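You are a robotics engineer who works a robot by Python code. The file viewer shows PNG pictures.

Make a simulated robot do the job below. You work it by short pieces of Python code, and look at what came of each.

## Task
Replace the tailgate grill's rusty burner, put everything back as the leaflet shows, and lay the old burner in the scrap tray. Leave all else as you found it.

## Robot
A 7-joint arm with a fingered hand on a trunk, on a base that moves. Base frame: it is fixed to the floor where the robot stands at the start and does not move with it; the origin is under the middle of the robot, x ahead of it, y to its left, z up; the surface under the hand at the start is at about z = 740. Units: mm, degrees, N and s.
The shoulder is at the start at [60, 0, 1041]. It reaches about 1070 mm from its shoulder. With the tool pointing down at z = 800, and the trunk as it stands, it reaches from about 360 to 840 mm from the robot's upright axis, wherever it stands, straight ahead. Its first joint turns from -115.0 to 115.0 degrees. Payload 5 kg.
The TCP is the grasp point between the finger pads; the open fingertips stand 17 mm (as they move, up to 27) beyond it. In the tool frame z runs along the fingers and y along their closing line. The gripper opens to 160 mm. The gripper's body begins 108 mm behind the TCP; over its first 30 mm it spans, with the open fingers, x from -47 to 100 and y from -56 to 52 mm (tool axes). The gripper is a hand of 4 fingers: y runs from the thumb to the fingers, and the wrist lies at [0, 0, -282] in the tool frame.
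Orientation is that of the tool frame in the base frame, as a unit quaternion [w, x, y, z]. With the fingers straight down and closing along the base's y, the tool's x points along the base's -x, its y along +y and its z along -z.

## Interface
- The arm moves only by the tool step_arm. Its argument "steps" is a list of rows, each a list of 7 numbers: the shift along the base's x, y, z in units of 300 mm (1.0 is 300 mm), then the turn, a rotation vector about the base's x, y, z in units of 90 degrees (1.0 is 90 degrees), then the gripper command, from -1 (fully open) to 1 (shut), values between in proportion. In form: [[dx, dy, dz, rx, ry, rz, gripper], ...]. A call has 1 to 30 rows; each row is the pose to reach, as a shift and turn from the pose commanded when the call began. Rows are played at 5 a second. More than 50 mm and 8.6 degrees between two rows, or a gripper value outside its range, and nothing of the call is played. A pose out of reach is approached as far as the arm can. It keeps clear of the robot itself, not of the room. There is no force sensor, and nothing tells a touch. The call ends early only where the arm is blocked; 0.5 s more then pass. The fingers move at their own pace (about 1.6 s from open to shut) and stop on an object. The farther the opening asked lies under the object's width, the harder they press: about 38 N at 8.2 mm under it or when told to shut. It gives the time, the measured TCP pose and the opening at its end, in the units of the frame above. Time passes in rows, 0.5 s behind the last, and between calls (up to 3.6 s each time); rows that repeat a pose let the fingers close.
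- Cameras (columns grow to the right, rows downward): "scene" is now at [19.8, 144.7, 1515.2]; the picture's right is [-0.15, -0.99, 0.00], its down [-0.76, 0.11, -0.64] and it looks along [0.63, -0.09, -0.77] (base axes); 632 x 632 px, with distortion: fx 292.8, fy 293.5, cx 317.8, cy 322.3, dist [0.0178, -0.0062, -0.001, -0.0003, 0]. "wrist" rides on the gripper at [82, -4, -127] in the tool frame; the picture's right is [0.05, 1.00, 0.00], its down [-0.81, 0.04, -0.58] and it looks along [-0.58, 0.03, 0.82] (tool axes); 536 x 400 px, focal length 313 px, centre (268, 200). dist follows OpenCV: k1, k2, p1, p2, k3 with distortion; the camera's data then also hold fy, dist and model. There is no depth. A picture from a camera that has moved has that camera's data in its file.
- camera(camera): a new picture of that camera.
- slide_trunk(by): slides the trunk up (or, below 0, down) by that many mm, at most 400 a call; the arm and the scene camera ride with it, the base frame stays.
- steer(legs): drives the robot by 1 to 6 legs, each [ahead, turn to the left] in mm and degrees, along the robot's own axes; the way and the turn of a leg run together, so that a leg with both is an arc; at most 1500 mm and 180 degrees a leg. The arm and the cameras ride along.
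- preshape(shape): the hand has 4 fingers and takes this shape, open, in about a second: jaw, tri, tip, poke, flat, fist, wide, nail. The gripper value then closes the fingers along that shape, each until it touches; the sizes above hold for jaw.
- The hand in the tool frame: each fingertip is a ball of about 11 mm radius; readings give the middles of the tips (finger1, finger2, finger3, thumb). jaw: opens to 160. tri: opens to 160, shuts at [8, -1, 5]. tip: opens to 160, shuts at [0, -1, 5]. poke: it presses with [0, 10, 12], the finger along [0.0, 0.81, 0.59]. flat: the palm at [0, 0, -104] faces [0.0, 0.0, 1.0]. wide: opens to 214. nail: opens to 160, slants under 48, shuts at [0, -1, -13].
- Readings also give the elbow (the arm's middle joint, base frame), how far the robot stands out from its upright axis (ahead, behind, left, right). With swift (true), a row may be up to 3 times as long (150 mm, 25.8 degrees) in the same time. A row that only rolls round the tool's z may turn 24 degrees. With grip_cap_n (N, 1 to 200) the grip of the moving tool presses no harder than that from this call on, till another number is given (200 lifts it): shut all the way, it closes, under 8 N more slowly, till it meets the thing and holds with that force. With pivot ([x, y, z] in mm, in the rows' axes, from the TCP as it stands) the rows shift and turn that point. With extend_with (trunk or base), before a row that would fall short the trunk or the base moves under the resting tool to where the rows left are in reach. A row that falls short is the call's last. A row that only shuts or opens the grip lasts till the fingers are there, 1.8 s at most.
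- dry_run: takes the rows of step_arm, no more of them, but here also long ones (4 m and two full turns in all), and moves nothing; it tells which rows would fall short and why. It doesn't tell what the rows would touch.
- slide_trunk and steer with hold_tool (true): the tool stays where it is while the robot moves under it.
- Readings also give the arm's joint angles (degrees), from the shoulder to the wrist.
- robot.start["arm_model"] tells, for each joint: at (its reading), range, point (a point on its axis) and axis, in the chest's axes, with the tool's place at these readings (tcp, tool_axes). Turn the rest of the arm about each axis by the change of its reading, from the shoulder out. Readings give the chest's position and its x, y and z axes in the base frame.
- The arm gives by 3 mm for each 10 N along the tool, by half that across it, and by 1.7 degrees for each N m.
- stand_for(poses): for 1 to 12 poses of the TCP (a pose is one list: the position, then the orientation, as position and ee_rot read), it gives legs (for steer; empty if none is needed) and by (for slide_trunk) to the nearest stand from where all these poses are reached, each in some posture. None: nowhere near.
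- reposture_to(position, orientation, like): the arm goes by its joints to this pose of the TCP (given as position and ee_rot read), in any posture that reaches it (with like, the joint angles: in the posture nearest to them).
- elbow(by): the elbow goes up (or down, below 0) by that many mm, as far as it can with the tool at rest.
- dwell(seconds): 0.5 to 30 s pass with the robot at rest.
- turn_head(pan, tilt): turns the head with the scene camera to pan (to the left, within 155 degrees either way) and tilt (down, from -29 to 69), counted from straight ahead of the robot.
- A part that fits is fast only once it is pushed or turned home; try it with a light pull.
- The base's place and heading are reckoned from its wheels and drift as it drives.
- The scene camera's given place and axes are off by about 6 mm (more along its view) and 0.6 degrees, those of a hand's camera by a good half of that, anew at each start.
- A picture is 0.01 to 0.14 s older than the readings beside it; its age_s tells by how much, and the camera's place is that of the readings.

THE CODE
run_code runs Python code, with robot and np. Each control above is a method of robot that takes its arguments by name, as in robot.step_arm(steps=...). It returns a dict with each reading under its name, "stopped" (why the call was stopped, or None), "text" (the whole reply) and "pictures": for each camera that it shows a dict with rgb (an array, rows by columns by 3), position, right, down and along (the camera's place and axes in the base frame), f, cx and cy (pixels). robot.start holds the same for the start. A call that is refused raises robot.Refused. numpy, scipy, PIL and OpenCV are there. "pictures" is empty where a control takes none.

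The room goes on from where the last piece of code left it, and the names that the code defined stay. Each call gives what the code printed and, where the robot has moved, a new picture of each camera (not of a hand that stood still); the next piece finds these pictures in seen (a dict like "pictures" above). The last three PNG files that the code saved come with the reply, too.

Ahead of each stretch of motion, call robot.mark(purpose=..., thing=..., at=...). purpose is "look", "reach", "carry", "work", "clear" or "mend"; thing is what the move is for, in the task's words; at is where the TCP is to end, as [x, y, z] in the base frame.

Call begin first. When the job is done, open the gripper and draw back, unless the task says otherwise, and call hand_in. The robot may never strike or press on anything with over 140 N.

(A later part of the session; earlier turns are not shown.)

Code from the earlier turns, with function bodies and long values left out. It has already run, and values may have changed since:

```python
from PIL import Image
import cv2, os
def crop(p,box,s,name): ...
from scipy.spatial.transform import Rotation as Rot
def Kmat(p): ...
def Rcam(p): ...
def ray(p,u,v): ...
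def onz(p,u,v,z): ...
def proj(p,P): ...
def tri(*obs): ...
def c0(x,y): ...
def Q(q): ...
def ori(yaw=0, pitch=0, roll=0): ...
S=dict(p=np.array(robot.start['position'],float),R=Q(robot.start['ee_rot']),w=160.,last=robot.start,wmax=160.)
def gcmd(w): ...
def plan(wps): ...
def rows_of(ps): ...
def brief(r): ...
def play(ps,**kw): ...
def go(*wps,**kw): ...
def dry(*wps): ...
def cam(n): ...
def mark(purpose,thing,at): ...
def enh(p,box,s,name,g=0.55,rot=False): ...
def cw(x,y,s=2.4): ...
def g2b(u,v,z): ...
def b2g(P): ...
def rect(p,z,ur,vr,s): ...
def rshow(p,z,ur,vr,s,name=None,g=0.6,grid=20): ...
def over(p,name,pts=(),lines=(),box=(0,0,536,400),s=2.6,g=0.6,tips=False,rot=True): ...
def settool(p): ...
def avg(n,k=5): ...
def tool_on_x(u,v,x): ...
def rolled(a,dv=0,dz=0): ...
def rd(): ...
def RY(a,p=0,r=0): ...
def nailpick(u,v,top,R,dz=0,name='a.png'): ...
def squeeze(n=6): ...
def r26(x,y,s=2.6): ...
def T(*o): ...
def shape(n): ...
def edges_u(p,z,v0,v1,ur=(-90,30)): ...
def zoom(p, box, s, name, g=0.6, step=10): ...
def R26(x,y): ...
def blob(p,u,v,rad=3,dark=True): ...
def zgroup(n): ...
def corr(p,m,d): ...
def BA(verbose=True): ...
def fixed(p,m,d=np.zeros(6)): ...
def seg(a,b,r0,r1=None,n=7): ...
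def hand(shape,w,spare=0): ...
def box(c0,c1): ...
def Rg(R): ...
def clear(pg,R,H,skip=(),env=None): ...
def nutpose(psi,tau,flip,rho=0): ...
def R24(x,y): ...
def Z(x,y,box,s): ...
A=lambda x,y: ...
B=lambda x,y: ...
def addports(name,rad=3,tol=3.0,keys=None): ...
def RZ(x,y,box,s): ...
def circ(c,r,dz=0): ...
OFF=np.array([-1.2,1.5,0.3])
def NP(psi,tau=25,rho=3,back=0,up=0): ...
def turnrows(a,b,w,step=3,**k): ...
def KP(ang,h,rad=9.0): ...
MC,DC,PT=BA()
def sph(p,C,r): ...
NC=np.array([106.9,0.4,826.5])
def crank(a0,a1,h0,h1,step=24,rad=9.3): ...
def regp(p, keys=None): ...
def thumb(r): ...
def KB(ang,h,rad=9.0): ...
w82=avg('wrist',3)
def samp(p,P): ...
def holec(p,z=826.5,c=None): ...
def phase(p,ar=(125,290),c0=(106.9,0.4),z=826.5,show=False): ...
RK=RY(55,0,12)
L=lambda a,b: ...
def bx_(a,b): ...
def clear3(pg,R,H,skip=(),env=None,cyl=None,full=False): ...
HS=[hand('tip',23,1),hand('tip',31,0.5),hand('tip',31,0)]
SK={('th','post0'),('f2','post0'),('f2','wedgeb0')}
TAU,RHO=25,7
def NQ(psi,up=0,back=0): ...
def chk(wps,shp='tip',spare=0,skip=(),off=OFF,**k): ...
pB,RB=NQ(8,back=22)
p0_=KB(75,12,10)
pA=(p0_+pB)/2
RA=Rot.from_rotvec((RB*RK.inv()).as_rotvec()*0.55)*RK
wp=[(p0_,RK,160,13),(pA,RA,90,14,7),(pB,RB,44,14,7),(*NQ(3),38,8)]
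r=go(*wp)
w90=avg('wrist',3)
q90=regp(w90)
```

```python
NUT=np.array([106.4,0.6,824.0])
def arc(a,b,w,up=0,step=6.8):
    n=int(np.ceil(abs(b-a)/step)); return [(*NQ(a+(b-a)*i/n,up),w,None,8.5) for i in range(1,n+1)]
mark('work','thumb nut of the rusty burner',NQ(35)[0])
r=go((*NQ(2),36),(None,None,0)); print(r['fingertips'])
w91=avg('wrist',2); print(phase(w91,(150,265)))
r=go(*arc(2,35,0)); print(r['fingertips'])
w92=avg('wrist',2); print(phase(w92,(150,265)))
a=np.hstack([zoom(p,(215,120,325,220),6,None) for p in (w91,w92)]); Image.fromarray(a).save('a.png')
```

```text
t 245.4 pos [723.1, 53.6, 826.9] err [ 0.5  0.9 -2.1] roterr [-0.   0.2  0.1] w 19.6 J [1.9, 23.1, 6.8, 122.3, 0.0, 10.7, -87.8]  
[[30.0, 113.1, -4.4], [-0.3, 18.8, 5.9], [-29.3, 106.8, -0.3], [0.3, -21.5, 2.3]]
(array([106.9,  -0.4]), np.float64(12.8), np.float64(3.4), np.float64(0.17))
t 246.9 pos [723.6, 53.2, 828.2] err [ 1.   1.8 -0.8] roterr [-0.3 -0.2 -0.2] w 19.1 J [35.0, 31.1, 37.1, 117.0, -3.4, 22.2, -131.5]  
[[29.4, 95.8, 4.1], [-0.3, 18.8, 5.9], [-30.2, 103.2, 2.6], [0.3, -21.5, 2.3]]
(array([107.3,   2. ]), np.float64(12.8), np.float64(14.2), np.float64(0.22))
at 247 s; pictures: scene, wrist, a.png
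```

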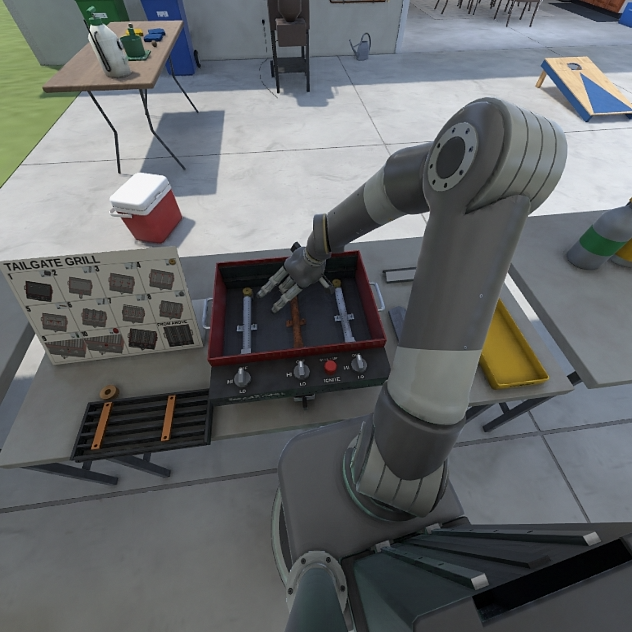

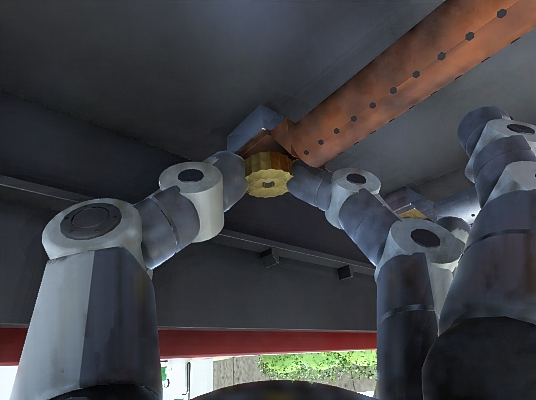

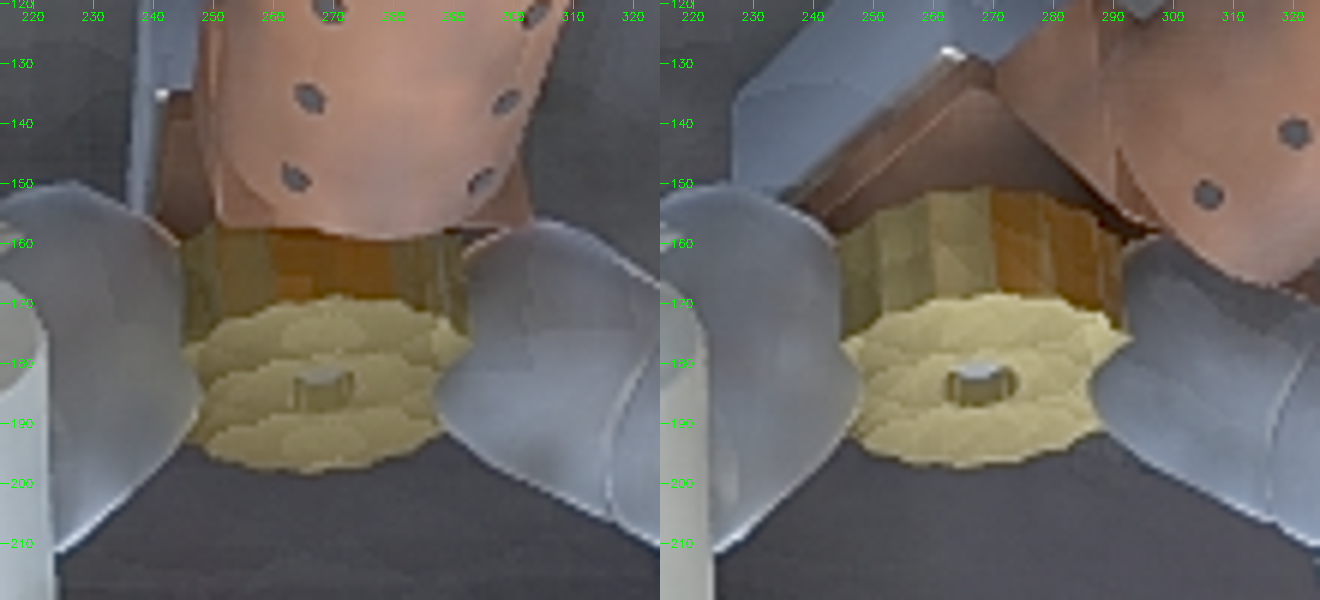

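```python
def stroke(a,b,up=0,wo=36):
    return [(None,None,wo)]+arc(b,a,wo,up,8.3)+[(None,None,0)]+arc(a,b,0,up)
r=go((None,None,36),*arc(35,2,36,0,8.3)); print(r['fingertips'])
w93=avg('wrist',2); print(phase(w93,(150,265)))
r=go((None,None,0),*arc(2,35,0),*stroke(2,35)); print(r['fingertips'])
r=go(*stroke(2,35),*stroke(2,35)); print(r['fingertips'])
w94=avg('wrist',3); print(phase(w94,(150,265)))
a=np.hstack([zoom(p,(215,120,325,220),4.2,None) for p in (w93,w92,w94)]); Image.fromarray(a).save('a.png')
```

```text
t 249.2 pos [722.6, 53.9, 829.1] err [0.  1.2 0.1] roterr [ 0.2  0.2 -0.4] w 35.9 J [2.7, 22.9, 7.8, 122.4, -3.5, 10.8, -83.9]  
[[30.3, 123.9, -14.6], [0.0, 27.7, 5.8], [-29.7, 116.0, -7.4], [-0.3, -30.4, 4.3]]
(array([109.8,   0.9]), np.float64(14.4), np.float64(18.3), np.float64(0.14))
t 255.8 pos [722.7, 52.4, 828.3] err [ 0.1  1.  -0.7] roterr [-0.3 -0.4 -0. ] w 21.4 J [40.5, 33.6, 44.2, 117.1, -17.4, 22.6, -119.5]  
[[29.9, 95.5, 3.9], [-0.2, 19.0, 5.5], [-29.9, 100.3, 2.8], [-0.3, -22.4, 3.1]]
t 264.2 pos [724.3, 53.3, 827.0] err [ 1.7  1.9 -2. ] roterr [-0.3  0.4  0.1] w 21.3 J [44.4, 36.4, 49.5, 116.6, -28.3, 24.6, -111.1]  
[[30.1, 97.8, 2.7], [0.3, 18.5, 5.5], [-29.9, 100.3, 2.8], [-0.3, -22.4, 3.1]]
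(array([108.1,   0.8]), np.float64(12.9), np.float64(18.3), np.float64(0.18))
at 264 s; pictures: scene, wrist, a.png
```

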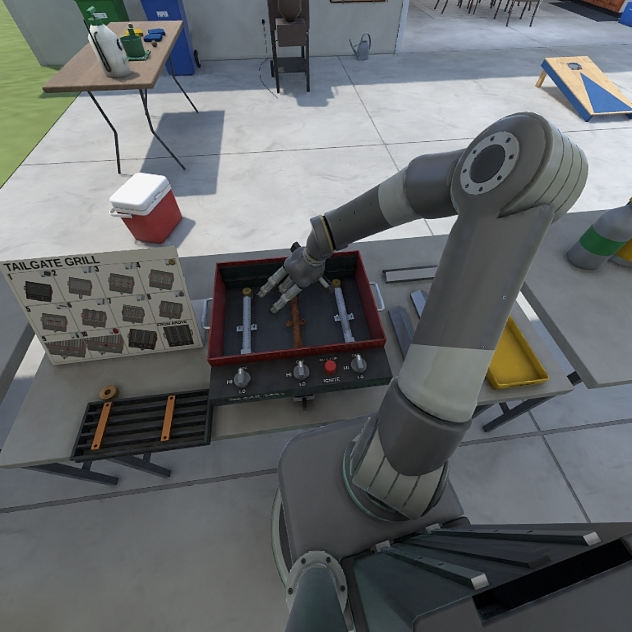

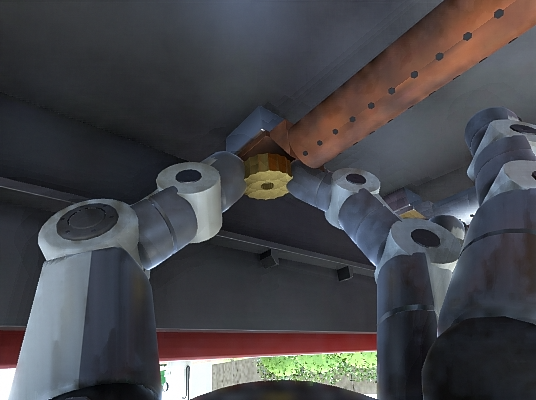

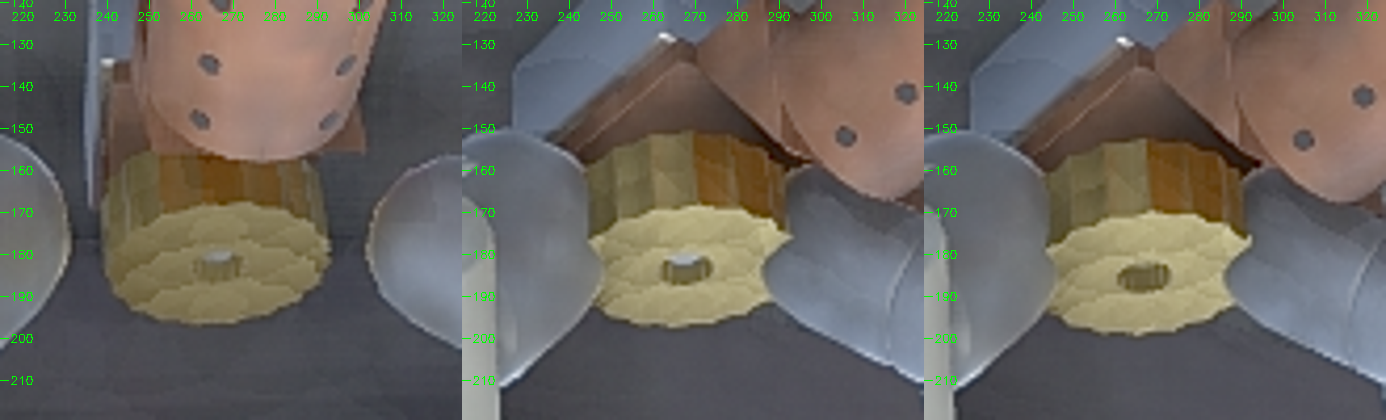

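```python
def strokepull(a,b,up=0,wo=36,pull=2.5):
    n=5
    return [(None,None,wo)]+arc(b,a,wo,up,8.3)+[(None,None,0)]+[(*NQ(a+(b-a)*i/n,up+pull*max(0,i-2)/3),0,None,8.5) for i in range(1,n+1)]
r=go(*stroke(2,35),*stroke(2,35))
r=go(*stroke(2,35),*stroke(2,35))
r=go(*strokepull(2,35)); print(r['fingertips'])
w95=avg('wrist',3); print(phase(w95,(150,265)))
a=np.hstack([zoom(p,(215,120,325,220),4.2,None) for p in (w92,w94,w95)]); Image.fromarray(a).save('a.png')
```

```text
t 273.0 pos [723.7, 53.1, 827.6] err [ 1.1  1.7 -1.4] roterr [-0.2 -0.2  0.1] w 20.1 J [49.0, 39.6, 55.6, 117.0, -40.5, 26.2, -102.1]  
t 281.5 pos [723.8, 53.1, 827.5] err [ 1.2  1.7 -1.5] roterr [-0.2 -0.2 -0.1] w 21.1 J [51.0, 41.7, 58.6, 117.0, -47.3, 27.8, -97.0]  
t 286.1 pos [723.0, 53.5, 828.8] err [ 0.4  2.1 -2.7] roterr [-0.6 -0.1 -0.1] w 20.2 J [50.7, 41.4, 58.4, 116.8, -47.2, 28.3, -97.2]  
[[30.1, 100.1, 2.5], [-0.1, 19.0, 6.0], [-30.2, 95.7, 4.1], [0.4, -21.6, 2.6]]
(array([108.9,   1.6]), np.float64(12.9), np.float64(5.9), np.float64(0.26))
at 286 s; pictures: scene, wrist, a.png
```

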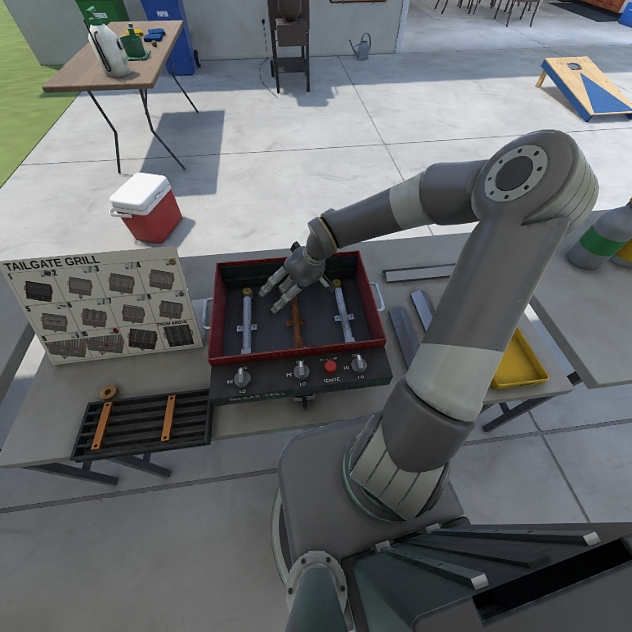

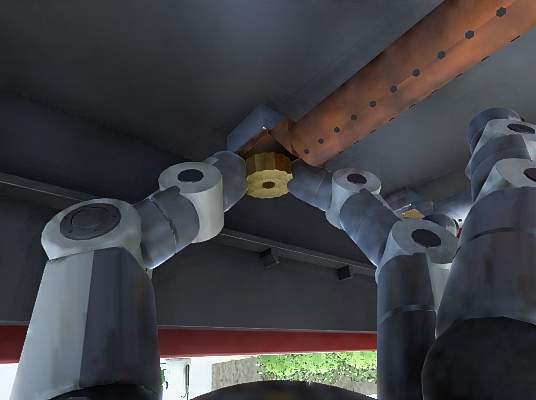

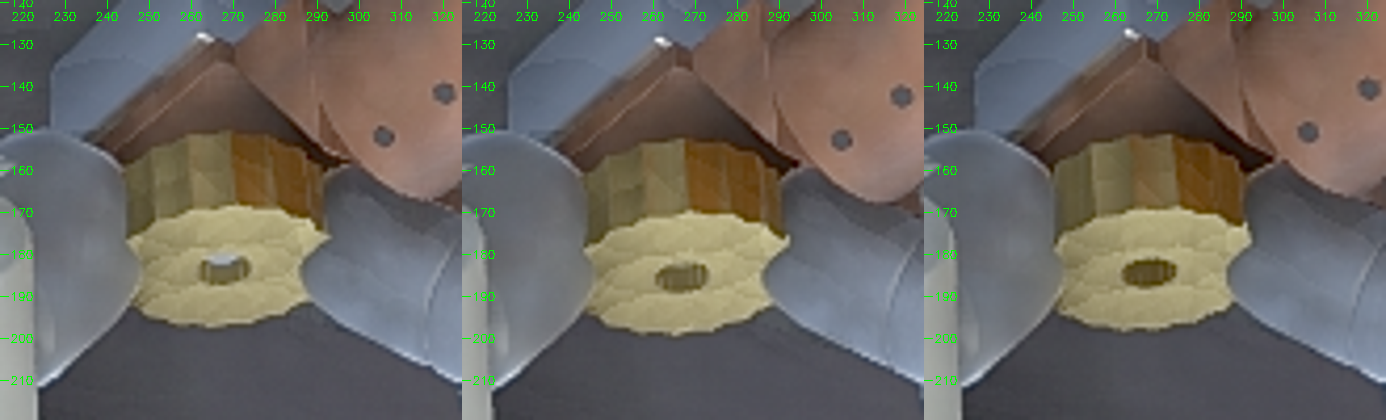

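```python
def rollpose(side,th_,sg=1,psi=17,tau=25,rho=4.5,z=824.5,dl=12,lead=2.5,w=32,actual=False):
    # side -1: thumb (right of the nut), +1: finger; th_ grows anticlockwise; sg: +1 unscrew, -1 screw on
    R=nutpose(psi,tau,0,rho)[1]; t=np.radians(th_)
    out=side*np.array([-np.sin(t),np.cos(t),0]); tan=side*np.array([-np.cos(t),-np.sin(t),0])*sg
    ball=np.array([NUT[0],NUT[1],z+0.6*side])+out*(22 if side>0 else 24)
    tip=np.array([0,9.7+w/2,5.8]) if side>0 else np.array([0,-12.4-w/2,3.8])
    p=ball-Rg(R).apply(tip)
    if actual: return p,R
    return g2b(*(p-dl*out+lead*tan-OFF+[0,0,0.9])),R
for psi in (12,16,20):
  for side in (-1,1):
    print(psi,side,[(t,clear3(*rollpose(side,t,psi=psi,actual=True),hand('tip',32,0),SK)) for t in (-33,0,33)])
```

```text
12 -1 [(-33, (-1.7, 'th', 'wedgeb0')), (0, (3.8, 'f1', 'tube140')), (33, (0.9, 'f1', 'tube140'))]
12 1 [(-33, (1.7, 'th', 'tl_b')), (0, (9.0, 'f1', 'tube140')), (33, (2.7, 'f2', 'wedge0'))]
16 -1 [(-33, (-1.7, 'th', 'wedgeb0')), (0, (8.1, 'f1', 'tube140')), (33, (4.8, 'f1', 'tube140'))]
16 1 [(-33, (-2.2, 'th', 'tl_b')), (0, (9.5, 'th', 'tl_b')), (33, (2.6, 'f2', 'wedge0'))]
20 -1 [(-33, (-1.7, 'th', 'wedgeb0')), (0, (6.3, 'f2', 'wedge0')), (33, (9.9, 'f1', 'tube140'))]
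20 1 [(-33, (-6.2, 'th', 'tl_b')), (0, (5.7, 'th', 'tl_b')), (33, (2.5, 'f2', 'wedge0'))]
at 286 s; pictures: none, as the robot has not moved
```

```python
def RP(side,t,**k):
    k.setdefault('psi',15); return rollpose(side,t,**k)
def balls(r):
    for i,nm in ((3,'th'),(1,'f2')):
        g=b2g(np.array(r['position'])+Q(r['ee_rot']).apply(r['fingertips'][i])); d=g-NUT
        print(nm,g.round(1),'rad',np.hypot(d[0],d[1]).round(1),'theta',np.degrees(np.arctan2(d[0],-d[1]) if i==3 else np.arctan2(-d[0],d[1])).round(0),r['fingertips'][i],end=' | ')
    print()
r=go((None,None,34),(*NQ(28),33),(*NQ(21),32),(*RP(-1,-10,dl=-1.5,lead=0),32),(*RP(-1,-25,dl=-1,lead=0),32),(*RP(-1,-27,dl=5,lead=0),32),(*RP(-1,-27,dl=11,lead=1),32)); balls(r)
w96=avg('wrist',2); print(phase(w96,(150,265)))
r=go((*RP(-1,-10,dl=11),32)); balls(r)
w97=avg('wrist',2); print(phase(w97,(150,265)))
a=np.hstack([zoom(p,(200,110,340,220),4.6,None) for p in (w96,w97)]); Image.fromarray(a).save('a.png')
```

```text
t 288.8 pos [708.5, 66.6, 830.2] err [-3.4 -1.6  0.2] roterr [-0.3  0.2 -0.7] w 35.4 J [28.6, 26.5, 37.5, 123.7, -49.3, 15.9, -57.0]  
th [101.2 -20.1 824.3] rad 21.4 theta -14.0 [-0.5, -33.8, 4.2] | f2 [ 84.9  37.  826.3] rad 42.3 theta 31.0 [0.1, 25.6, 6.2] | 
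(array([108.,   1.]), np.float64(11.8), np.float64(11.3), np.float64(0.27))
t 289.5 pos [715.4, 63.7, 829.9] err [-1.6 -2.7 -0.1] roterr [-0.3  0.2 -0.7] w 34.6 J [29.1, 27.3, 37.8, 122.7, -49.3, 16.5, -57.9]  
th [107.5 -20.1 823.8] rad 20.7 theta 3.0 [-0.1, -31.6, 4.4] | f2 [ 92.1  35.  826. ] rad 37.3 theta 23.0 [0.1, 25.6, 6.2] | 
(array([108. ,   0.1]), np.float64(12.4), np.float64(4.9), np.float64(0.27))
at 290 s; pictures: scene, wrist, a.png
```

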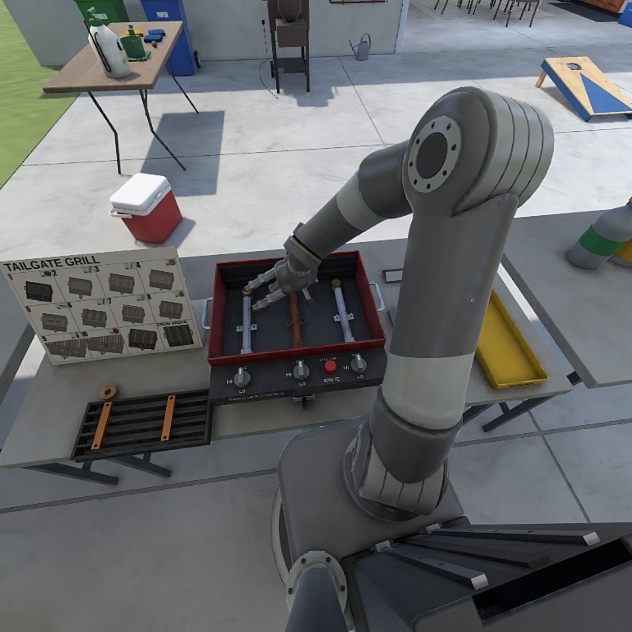

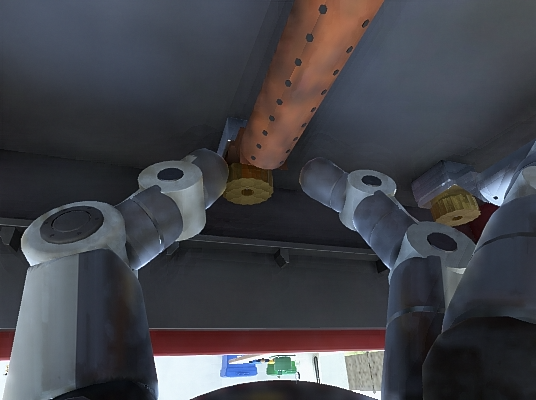

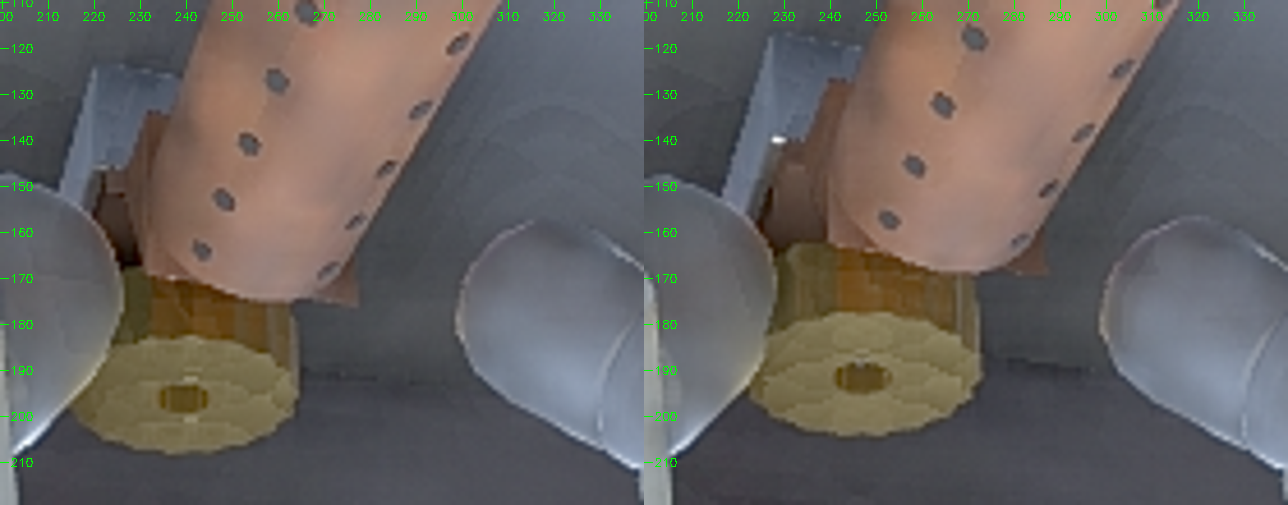

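```python
def tpass(a,b,side,sg=1,dl=10,lead=1.0,step=17,**k):
    n=int(np.ceil(abs(b-a)/step)); return [(*RP(side,a+(b-a)*i/n,sg=sg,dl=dl,lead=lead,**k),32) for i in range(1,n+1)]
def switch(s0,t0,s1,t1,sg=1,dl=10,**k):
    return [(*RP(s0,t0,sg=sg,dl=-1,lead=0,**k),32),(*RP(s1,t1,sg=sg,dl=0,lead=0,**k),32),(*RP(s1,t1,sg=sg,dl=dl,lead=0,**k),32)]
r=go(*tpass(-10,24,-1)); balls(r)
w98=avg('wrist',2)
r=go(*switch(-1,27,1,-25)); balls(r)
w99=avg('wrist',2)
r=go(*tpass(-25,27,1)); balls(r)
w100=avg('wrist',3)
a=np.hstack([zoom(p,(210,100,340,220),3.6,None) for p in (w98,w99,w100)]); Image.fromarray(a).save('a.png')
```

```text
t 290.4 pos [721.4, 62.2, 829.4] err [-2.  -4.2 -0.6] roterr [-0.3  0.2 -0.7] w 33.3 J [29.5, 28.1, 38.1, 121.5, -49.4, 17.2, -58.9]  
th [112.4 -19.2 822.9] rad 20.7 theta 17.0 [0.8, -29.8, 4.6] | f2 [ 98.2  34.3 825.5] rad 34.7 theta 14.0 [0.1, 25.6, 6.2] | 
t 291.5 pos [734.6, 41.1, 828.0] err [ 1.7  5.  -1.1] roterr [ 0.1 -0.2 -0. ] w 33.8 J [34.4, 30.4, 40.7, 119.7, -48.7, 18.0, -64.3]  
th [127.2 -34.4 822.7] rad 40.7 theta 31.0 [0.6, -25.6, 3.6] | f2 [112.4  20.9 823.6] rad 21.2 theta -17.0 [0.2, 31.5, 7.3] | 
t 292.8 pos [722.3, 43.3, 830.1] err [0.8 6.3 1. ] roterr [ 0.  -0.2  0.2] w 33.1 J [34.7, 29.0, 40.9, 121.7, -48.3, 16.8, -63.6]  
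th [116.4 -36.7 825. ] rad 38.6 theta 15.0 [-0.2, -28.8, 3.5] | f2 [100.2  20.  826.3] rad 20.4 theta 18.0 [-0.1, 30.1, 6.6] |
at 293 s; pictures: scene, wrist, a.png
```

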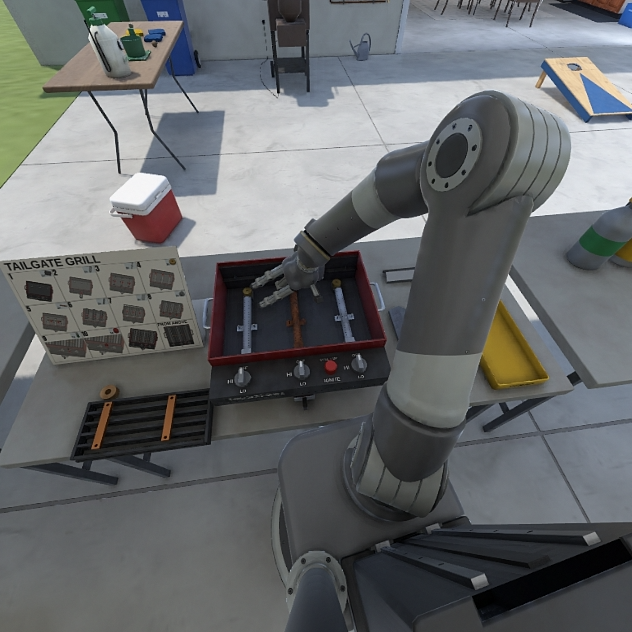

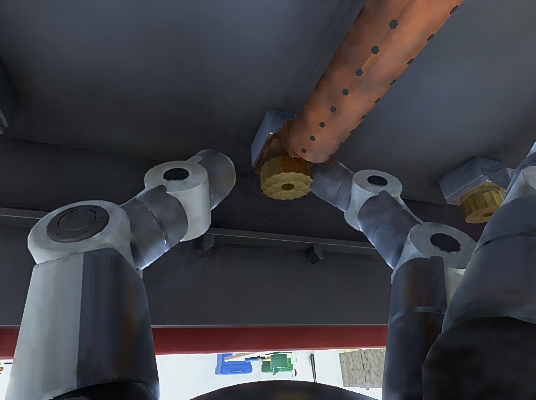

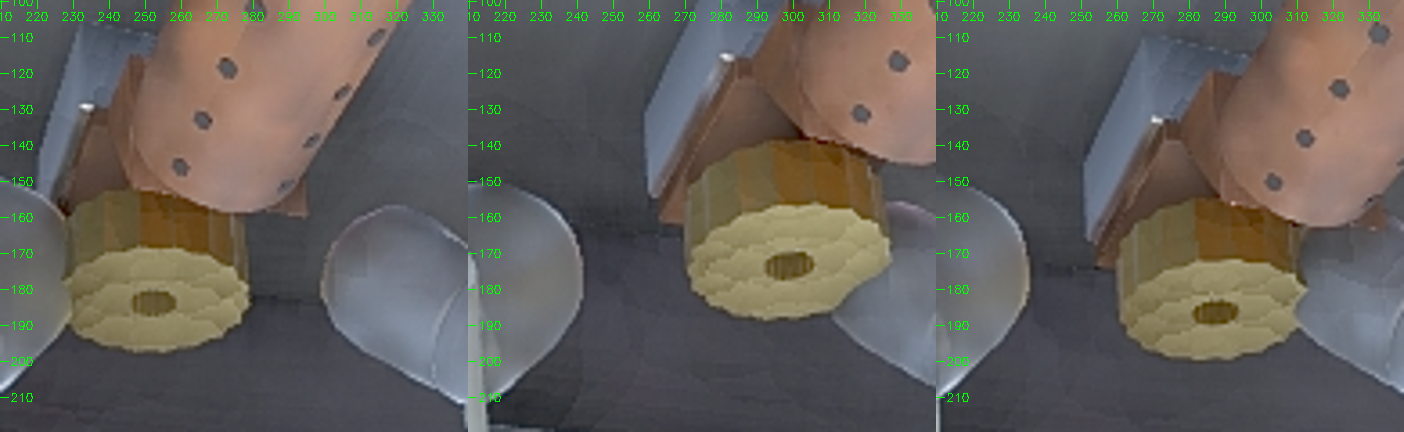

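```python
def stripes(p,ztop,c=(106.9,0.4),ar=(130,260)):
    # unwrapped side of the nut, centred on its top outline
    cc=phase(p,(150,265),z=ztop)[0]; q=fixed(p,MC)
    an=np.radians(np.arange(ar[0],ar[1],0.125)); zz=np.linspace(ztop+3,ztop-9,90)
    A_,Z_=np.meshgrid(an,zz); P=g2b((cc[0]+13*np.cos(A_)).ravel(),(cc[1]+13*np.sin(A_)).ravel(),Z_.ravel()).reshape(A_.shape+(3,))
    a=samp(q,P); a=(np.clip(a/np.percentile(a,99),0,1)**0.7*255).astype(np.uint8).copy()
    for d in np.arange(135,ar[1],22.5): x=int((d-ar[0])*8); cv2.line(a,(x,0),(x,10),(0,255,0),1)
    return a
ims=[]
for nm in ['w95','w96','w97','w98','w99','w100']:
    a=stripes(globals()[nm],827.5); cv2.putText(a,nm,(5,80),0,0.6,(255,255,255),1); ims.append(a); print(nm,phase(globals()[nm],(150,265),z=827.5))
Image.fromarray(np.vstack(ims)).save('a.png')
```

```text
w95 (array([107.7,   0.5]), np.float64(12.7), np.float64(6.2), np.float64(0.25))
w96 (array([106.4,   0.6]), np.float64(11.7), np.float64(11.1), np.float64(0.27))
w97 (array([106.3,  -0.3]), np.float64(12.1), np.float64(4.9), np.float64(0.28))
w98 (array([107.1,  -0.2]), np.float64(12.6), np.float64(2.2), np.float64(0.17))
w99 (array([108.6,  -0.7]), np.float64(13.4), np.float64(12.3), np.float64(0.11))
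w100 (array([108.7,   0.9]), np.float64(14.2), np.float64(15.0), np.float64(0.17))
at 293 s; pictures: a.png
```

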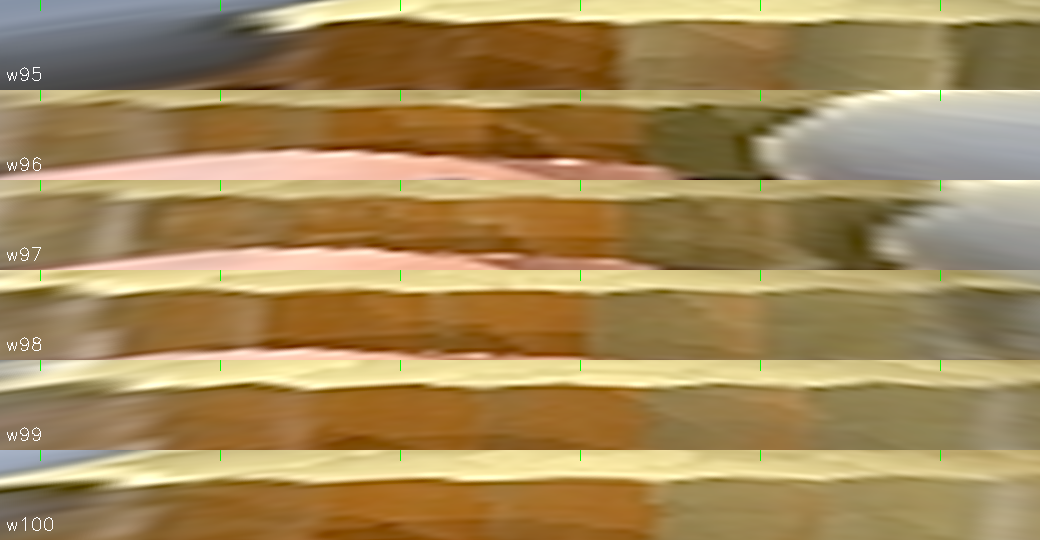

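```python
def loop(sg=1,dl=13,**k):
    if sg>0: return switch(1,22,-1,-28,dl=dl,**k)+tpass(-28,36,-1,dl=dl,lead=2,**k)+switch(-1,27,1,-28,dl=dl,**k)+tpass(-28,38,1,dl=dl,lead=2,**k)
    return switch(1,-22,-1,28,sg=-1,dl=dl,**k)+tpass(28,-34,-1,sg=-1,dl=dl,lead=2,**k)+switch(-1,-22,1,30,sg=-1,dl=dl,**k)+tpass(30,-32,1,sg=-1,dl=dl,lead=2,**k)
r=go(*loop(),*loop()); balls(r)
r=go(*loop()); balls(r)
w101=avg('wrist',3)
def height(p,uv):
    q=regp(p); o,d=ray(q,*uv); og=b2g(o); dg=b2g(o+d)-og
    t=((NC[:2]-og[:2])@dg[:2])/(dg[:2]@dg[:2]); return (og+t*dg).round(2)
a=np.hstack([zoom(p,(240,120,330,210),7,None) for p in (w100,w101)]); Image.fromarray(a).save('a.png')
```

```text
t 299.0 pos [720.3, 39.5, 830.2] err [0.1 6.7 1.1] roterr [ 0.1 -0.1  0.2] w 36.1 J [35.3, 28.8, 41.0, 122.0, -47.2, 16.6, -64.9]  
th [114.9 -40.7 825. ] rad 42.1 theta 12.0 [-0.2, -28.8, 3.5] | f2 [ 97.8  18.7 826.7] rad 20.0 theta 25.0 [0.0, 32.9, 6.6] | 
t 302.3 pos [719.6, 39.5, 829.8] err [-0.6  6.7  0.7] roterr [ 0.  -0.1  0.2] w 34.7 J [35.1, 28.7, 40.7, 122.1, -46.9, 16.5, -65.2]  
th [114.4 -39.7 824.1] rad 41.1 theta 11.0 [-0.4, -27.9, 4.3] | f2 [ 97.1  18.6 826.2] rad 20.2 theta 27.0 [0.0, 32.9, 6.6] |
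at 302 s; pictures: scene, wrist, a.png
```

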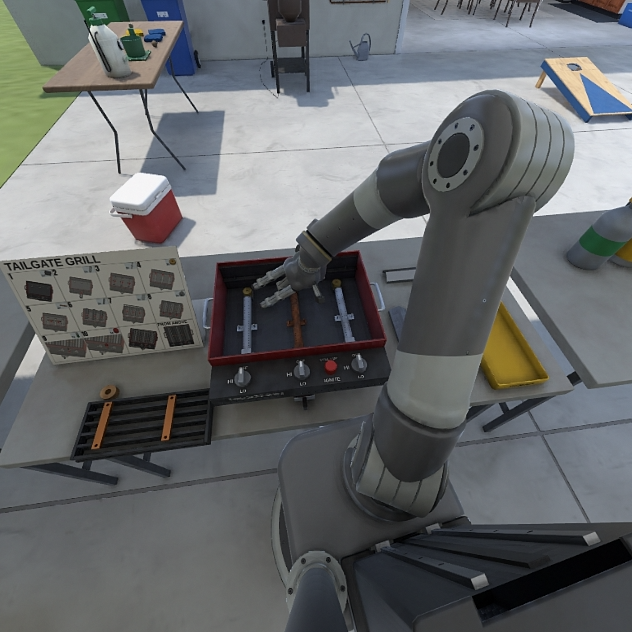

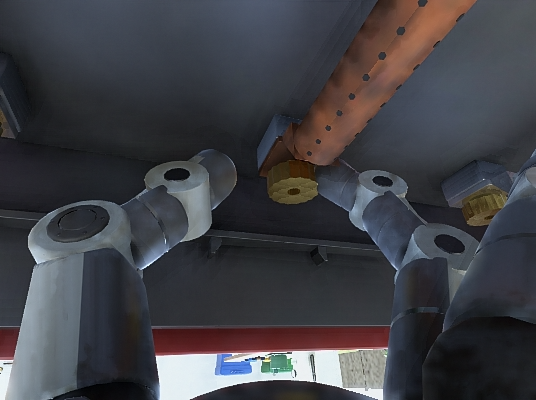

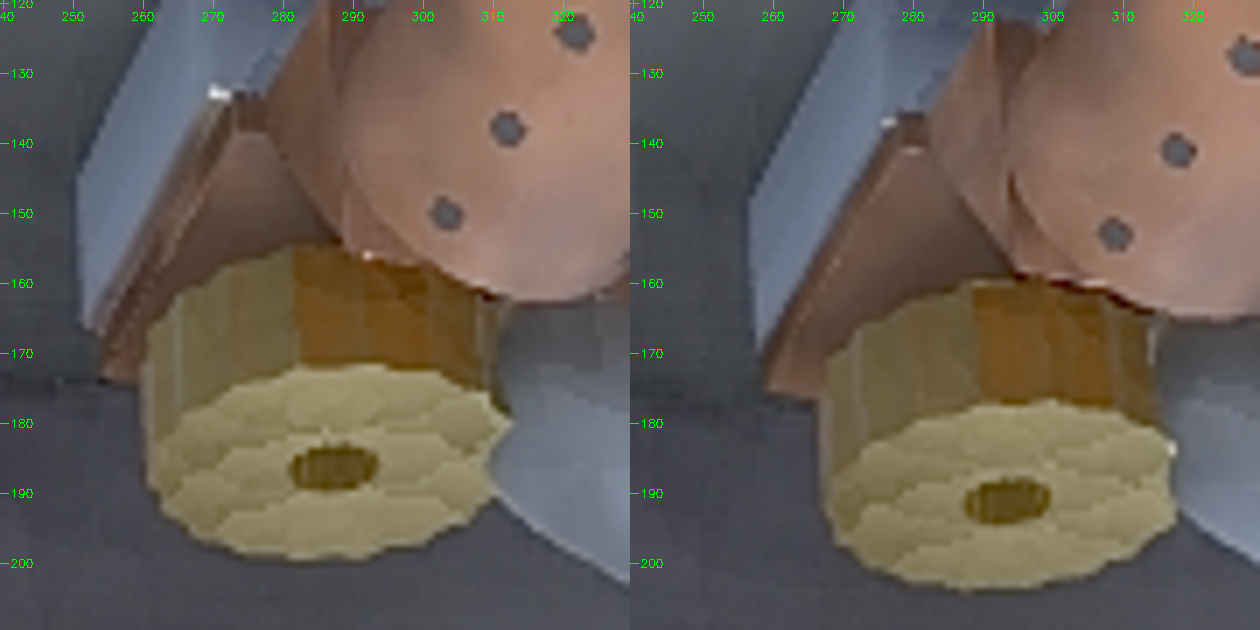

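```python
NUT=np.array([106.4,0.6,824.5]); RHO=4.5
r=go((*NQ(15),33),(None,None,0),(*NQ(19,1.5),0),(*NQ(23,3.5),0)); balls(r)
w102=avg('wrist',3)
a=np.hstack([zoom(p,(215,115,325,215),6,None) for p in (w82,w102)]); Image.fromarray(a).save('a.png')
```

```text
t 303.8 pos [723.4, 53.3, 828.7] err [ 1.   1.2 -4.3] roterr [-0.4  0.2 -0.4] w 24.6 J [39.5, 31.8, 46.7, 120.5, -47.2, 19.9, -74.8]  
th [115.7 -18.1 824.3] rad 20.9 theta 26.0 [0.3, -20.8, 3.2] | f2 [ 99.6  18.5 825.6] rad 19.2 theta 21.0 [0.4, 19.2, 4.6] |
at 304 s; pictures: scene, wrist, a.png
```

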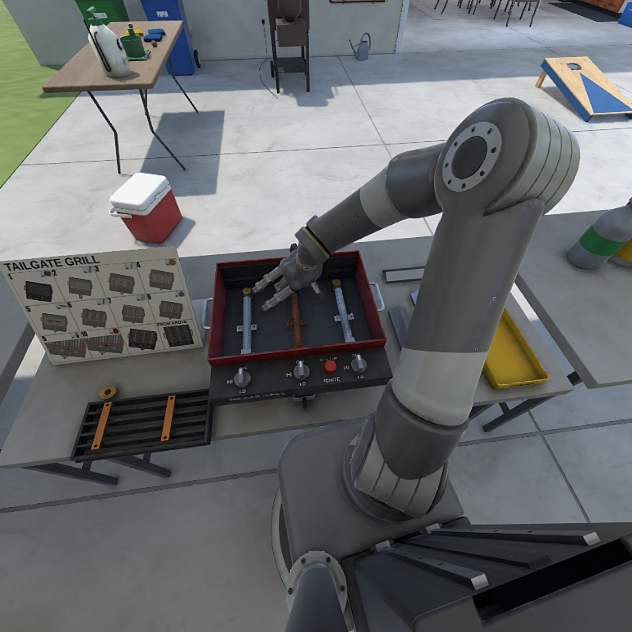

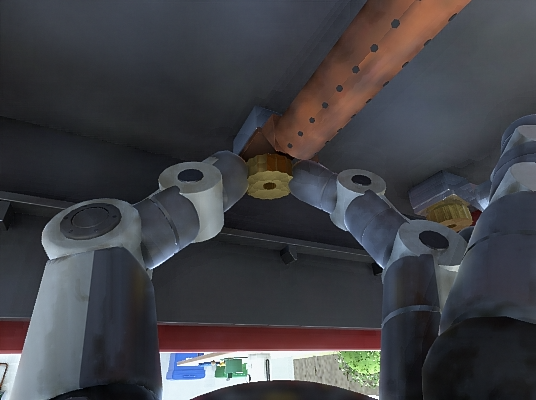

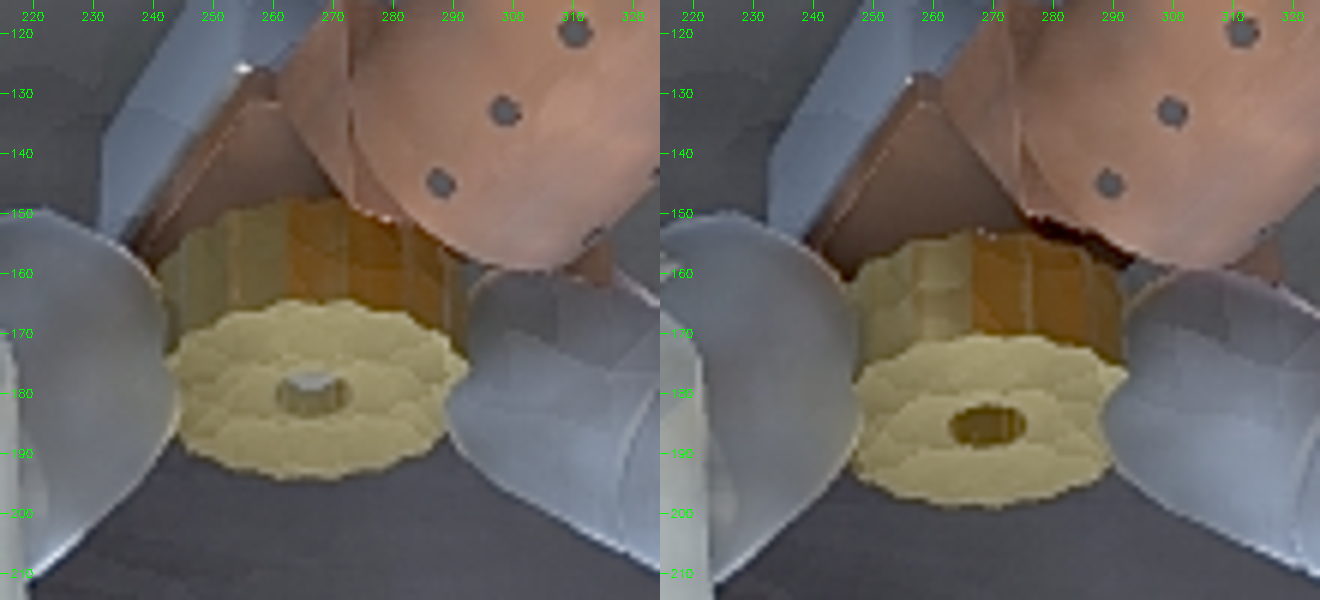

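```python
def hole(p,guess):
    g=p['rgb'][...,1].astype(float); u,v=guess
    for it in range(4):
        iu,iv=int(round(u)),int(round(v)); w=g[iv-6:iv+7,iu-10:iu+11]; d=np.clip(np.percentile(w,70)-w,0,None); d=np.clip(d-0.4*d.max(),0,None); d=np.minimum(d,0.3*d.max())
        yy,xx=np.mgrid[-6:7,-10:11]; u,v=iu+(d*xx).sum()/d.sum(),iv+(d*yy).sum()/d.sum()
    return u,v
r=go((*NQ(22,1),33),(*NQ(16,1),32),*loop(z=826)[1:],*loop(z=826)); balls(r)
r=go(*loop(z=826.5)); balls(r)
w103=avg('wrist',3)
for nm,gs in (('w82',(266.5,180)),('w100',(287,186)),('w101',(293,191)),('w102',(269,185)),('w103',(293,190))):
    uv=hole(globals()[nm],gs); print(nm,np.round(uv,1),height(globals()[nm],uv))
a=np.hstack([zoom(p,(240,120,330,210),7,None) for p in (w101,w103)]); Image.fromarray(a).save('a.png')
```

```text
t 310.1 pos [719.2, 42.6, 829.7] err [-1.   9.8 -0.9] roterr [-0.   0.   0.4] w 34.4 J [35.8, 28.9, 41.9, 122.0, -47.8, 17.3, -64.7]  
th [112.5 -32.9 825.1] rad 34.1 theta 10.0 [-0.7, -23.9, 3.6] | f2 [ 96.7  17.9 826.6] rad 19.8 theta 29.0 [0.2, 29.3, 5.6] | 
t 313.6 pos [720.3, 42.2, 830.6] err [ 0.1  9.4 -0.5] roterr [-0.   0.   0.4] w 33.6 J [35.6, 28.8, 41.8, 121.9, -47.2, 17.4, -65.3]  
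th [113.7 -33.2 826. ] rad 34.6 theta 12.0 [-0.7, -23.9, 3.6] | f2 [ 98.   18.9 827. ] rad 20.1 theta 25.0 [0.0, 30.4, 6.4] | 
14 [-0.1  0.7  1.1 -0.  -0.   0.2] 14.3
w82 [266.6 181.1] [106.6   0.9 827.7]
16 [-0.2  0.1  0.6  0.   0.1  0. ] 27.0
w100 [287.1 186.4] [106.9   0.4 828.2]
1 [-0. -0. -0. -0. -0.  0.] 0.0
w101 [293.4 191.2] [107.3  -0.3 829.1]
Traceback (most recent call last):
  File "code109", line 8, in height
    q=regp(p); o,d=ray(q,*uv); og=b2g(o); dg=b2g(o+d)-og
  File "code79", line 12, in regp
    s=least_squares(f,np.zeros(6),loss='soft_l1'); print(len(obs),s.x.round(2),round(s.cost,1))
  File "code79", line 11, in <lambda>
    f=lambda d: np.concatenate([((proj(fixed(p,MC,d),Ps)-uv)/0.4).ravel(),d/[1,1,1,.15,.15,.15]])
                                  ~~~~^^^^^^^^^^^^^^^^^^
  File "code4", line 17, in proj
    P=np.atleast_2d(np.array(P,float)); c=(P-p['position'])@Rcam(p)
                                           ~^~~~~~~~~~~~~~
ValueError: operands could not be broadcast together with shapes (1,0) (3,)
at 314 s; pictures: scene, wrist
```

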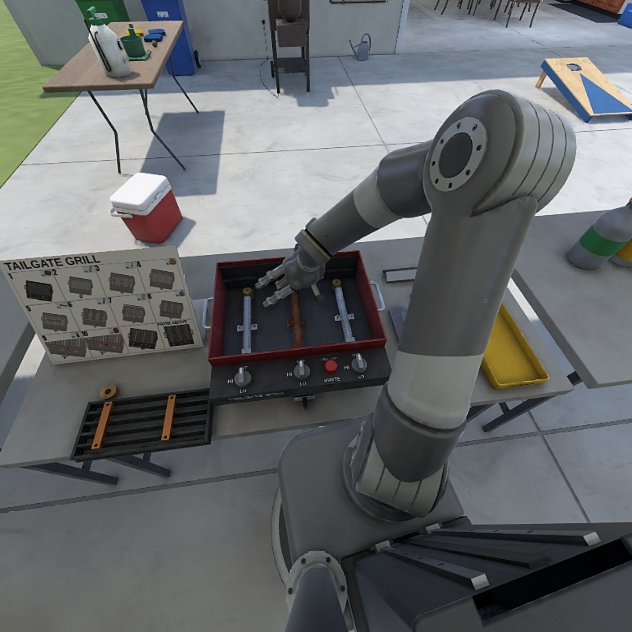

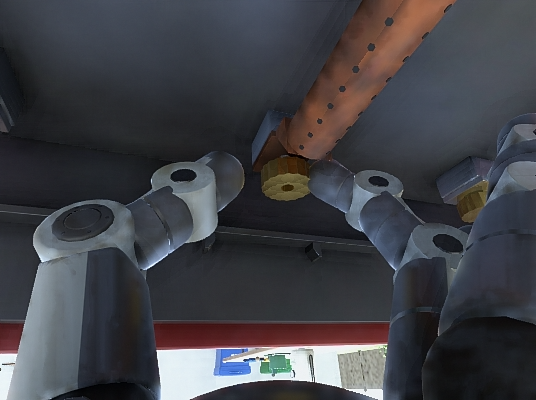

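```python
for nm,gs in (('w100',(287,186)),('w101',(293,191)),('w102',(269,185)),('w103',(288,188))):
    print(nm,np.round(hole(globals()[nm],gs),1))
a=np.hstack([zoom(p,(240,115,330,205),7,None) for p in (w101,w103)]); Image.fromarray(a).save('a.png')
print(S['last']['fingertips'])
```

```text
w100 [287.1 186.4]
w101 [293.4 191.2]
w102 [269.1 185.6]
w103 [287.3 187.4]
[[29.6, 111.6, -2.6], [0.0, 30.4, 6.4], [-30.2, 112.5, -5.0], [-0.7, -23.9, 3.6]]
at 314 s; pictures: a.png
```

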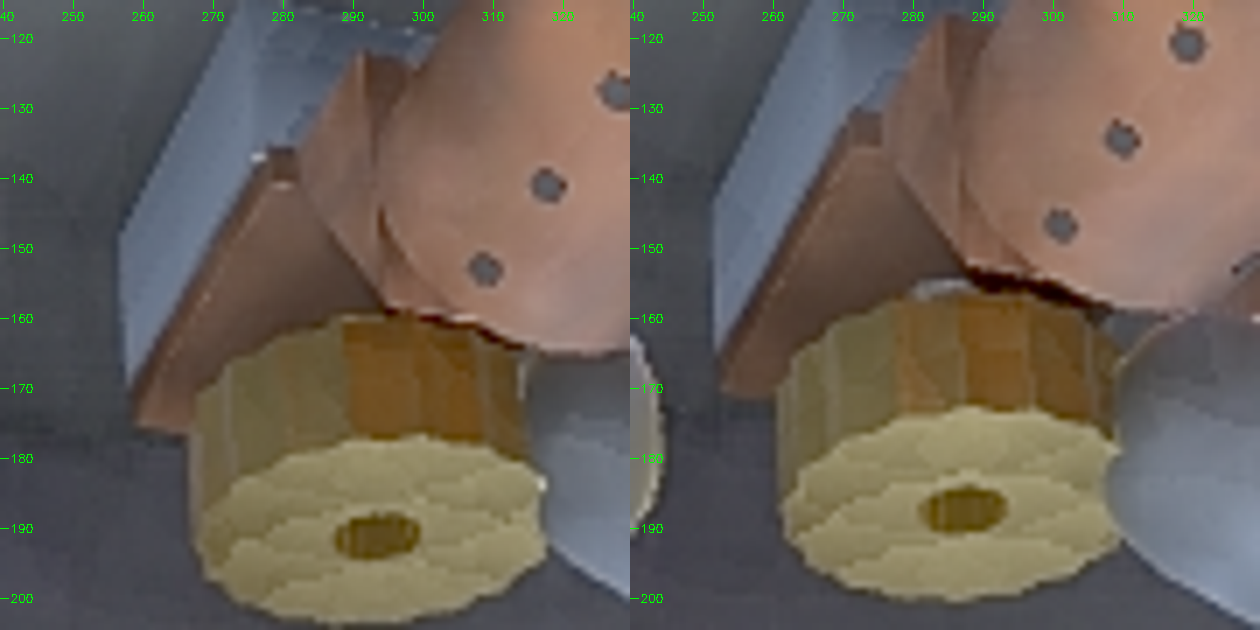

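```python
NUT=np.array([106.4,0.6,825.5])
r=go((*NQ(15),33),(None,None,0),(*NQ(20,1.5),0),(*NQ(25,3.5),0)); balls(r)
w104=avg('wrist',3); print(hole(w104,(269,187)))
a=np.hstack([zoom(p,(215,115,325,215),6,None) for p in (w102,w104)]); Image.fromarray(a).save('a.png')
```

```text
t 315.3 pos [723.0, 53.7, 830.1] err [ 0.6  1.7 -3.9] roterr [-0.2  0.3  0. ] w 23.7 J [41.9, 33.3, 49.4, 119.9, -47.5, 21.3, -78.2]  
th [116.6 -18.3 825.6] rad 21.4 theta 28.0 [0.2, -21.9, 3.2] | f2 [ 98.9  19.1 826.7] rad 20.0 theta 22.0 [-0.1, 19.4, 5.3] | 
(np.float64(267.13810783989413), np.float64(184.0670538219331))
at 315 s; pictures: scene, wrist, a.png
```

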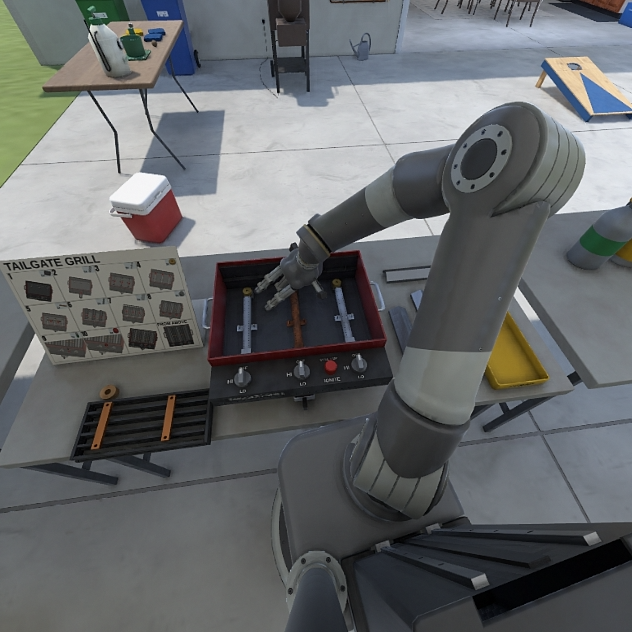

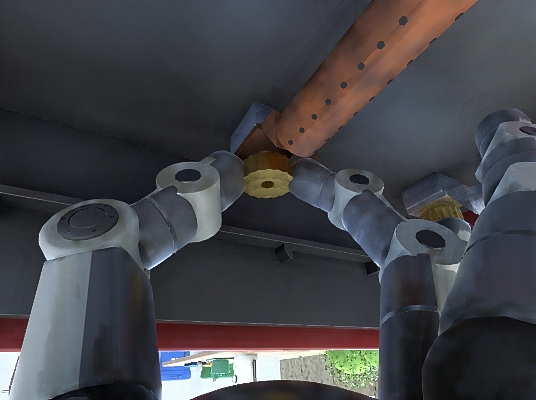

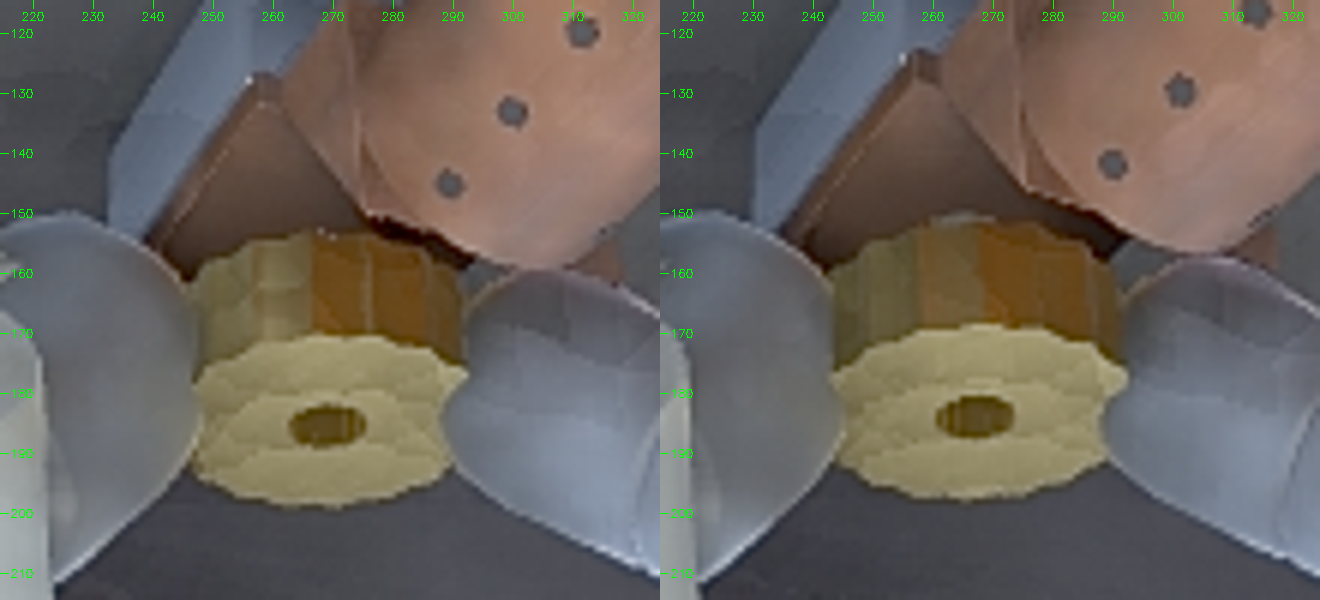

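```python
r=go((*NQ(22,1),33),(*NQ(16,1),32),*loop(z=827,dl=12)[1:],*loop(z=827,dl=12)); balls(r)
r=go(*loop(z=827.5,dl=12),*loop(z=828,dl=12)); balls(r)
w105=avg('wrist',2)
NUT=np.array([106.4,0.6,827.0])
r=go((*NQ(15),33),(None,None,0),(*NQ(20,1.5),0),(*NQ(25,3.5),0)); balls(r)
w106=avg('wrist',3); print(hole(w106,(268,186)))
a=np.hstack([zoom(p,(215,115,325,215),6,None) for p in (w104,w106)]); Image.fromarray(a).save('a.png')
```

```text
t 321.6 pos [720.2, 42.4, 832.5] err [0.5 8.8 0.9] roterr [-0.1  0.   0.1] w 34.0 J [35.2, 28.3, 41.2, 122.0, -46.0, 17.3, -65.8]  
th [113.8 -35.2 828.5] rad 36.5 theta 12.0 [-0.8, -26.0, 2.8] | f2 [ 98.9  19.2 828. ] rad 20.1 theta 22.0 [-0.4, 30.2, 7.5] | 
t 327.8 pos [720.7, 42.0, 832.3] err [ 1.   8.4 -0.3] roterr [-0.   0.   0.4] w 35.4 J [35.2, 28.3, 41.0, 122.0, -45.3, 17.0, -66.9]  
th [114.5 -35.5 828.3] rad 36.9 theta 13.0 [-0.8, -26.0, 2.8] | f2 [ 98.5  19.  828. ] rad 20.0 theta 23.0 [0.1, 30.6, 7.1] | 
t 329.5 pos [721.3, 51.6, 832.6] err [-1.1 -0.4 -2.9] roterr [-0.4  0.3 -0.3] w 26.8 J [41.1, 32.4, 48.4, 120.2, -45.8, 21.0, -79.2]  
th [114.5 -19.7 829.8] rad 21.9 theta 22.0 [-0.4, -20.7, 1.8] | f2 [ 96.8  17.2 830.6] rad 19.2 theta 30.0 [-0.2, 20.2, 3.8] | 
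(np.float64(268.82429541553694), np.float64(187.0876968234621))
at 329 s; pictures: scene, wrist, a.png
```

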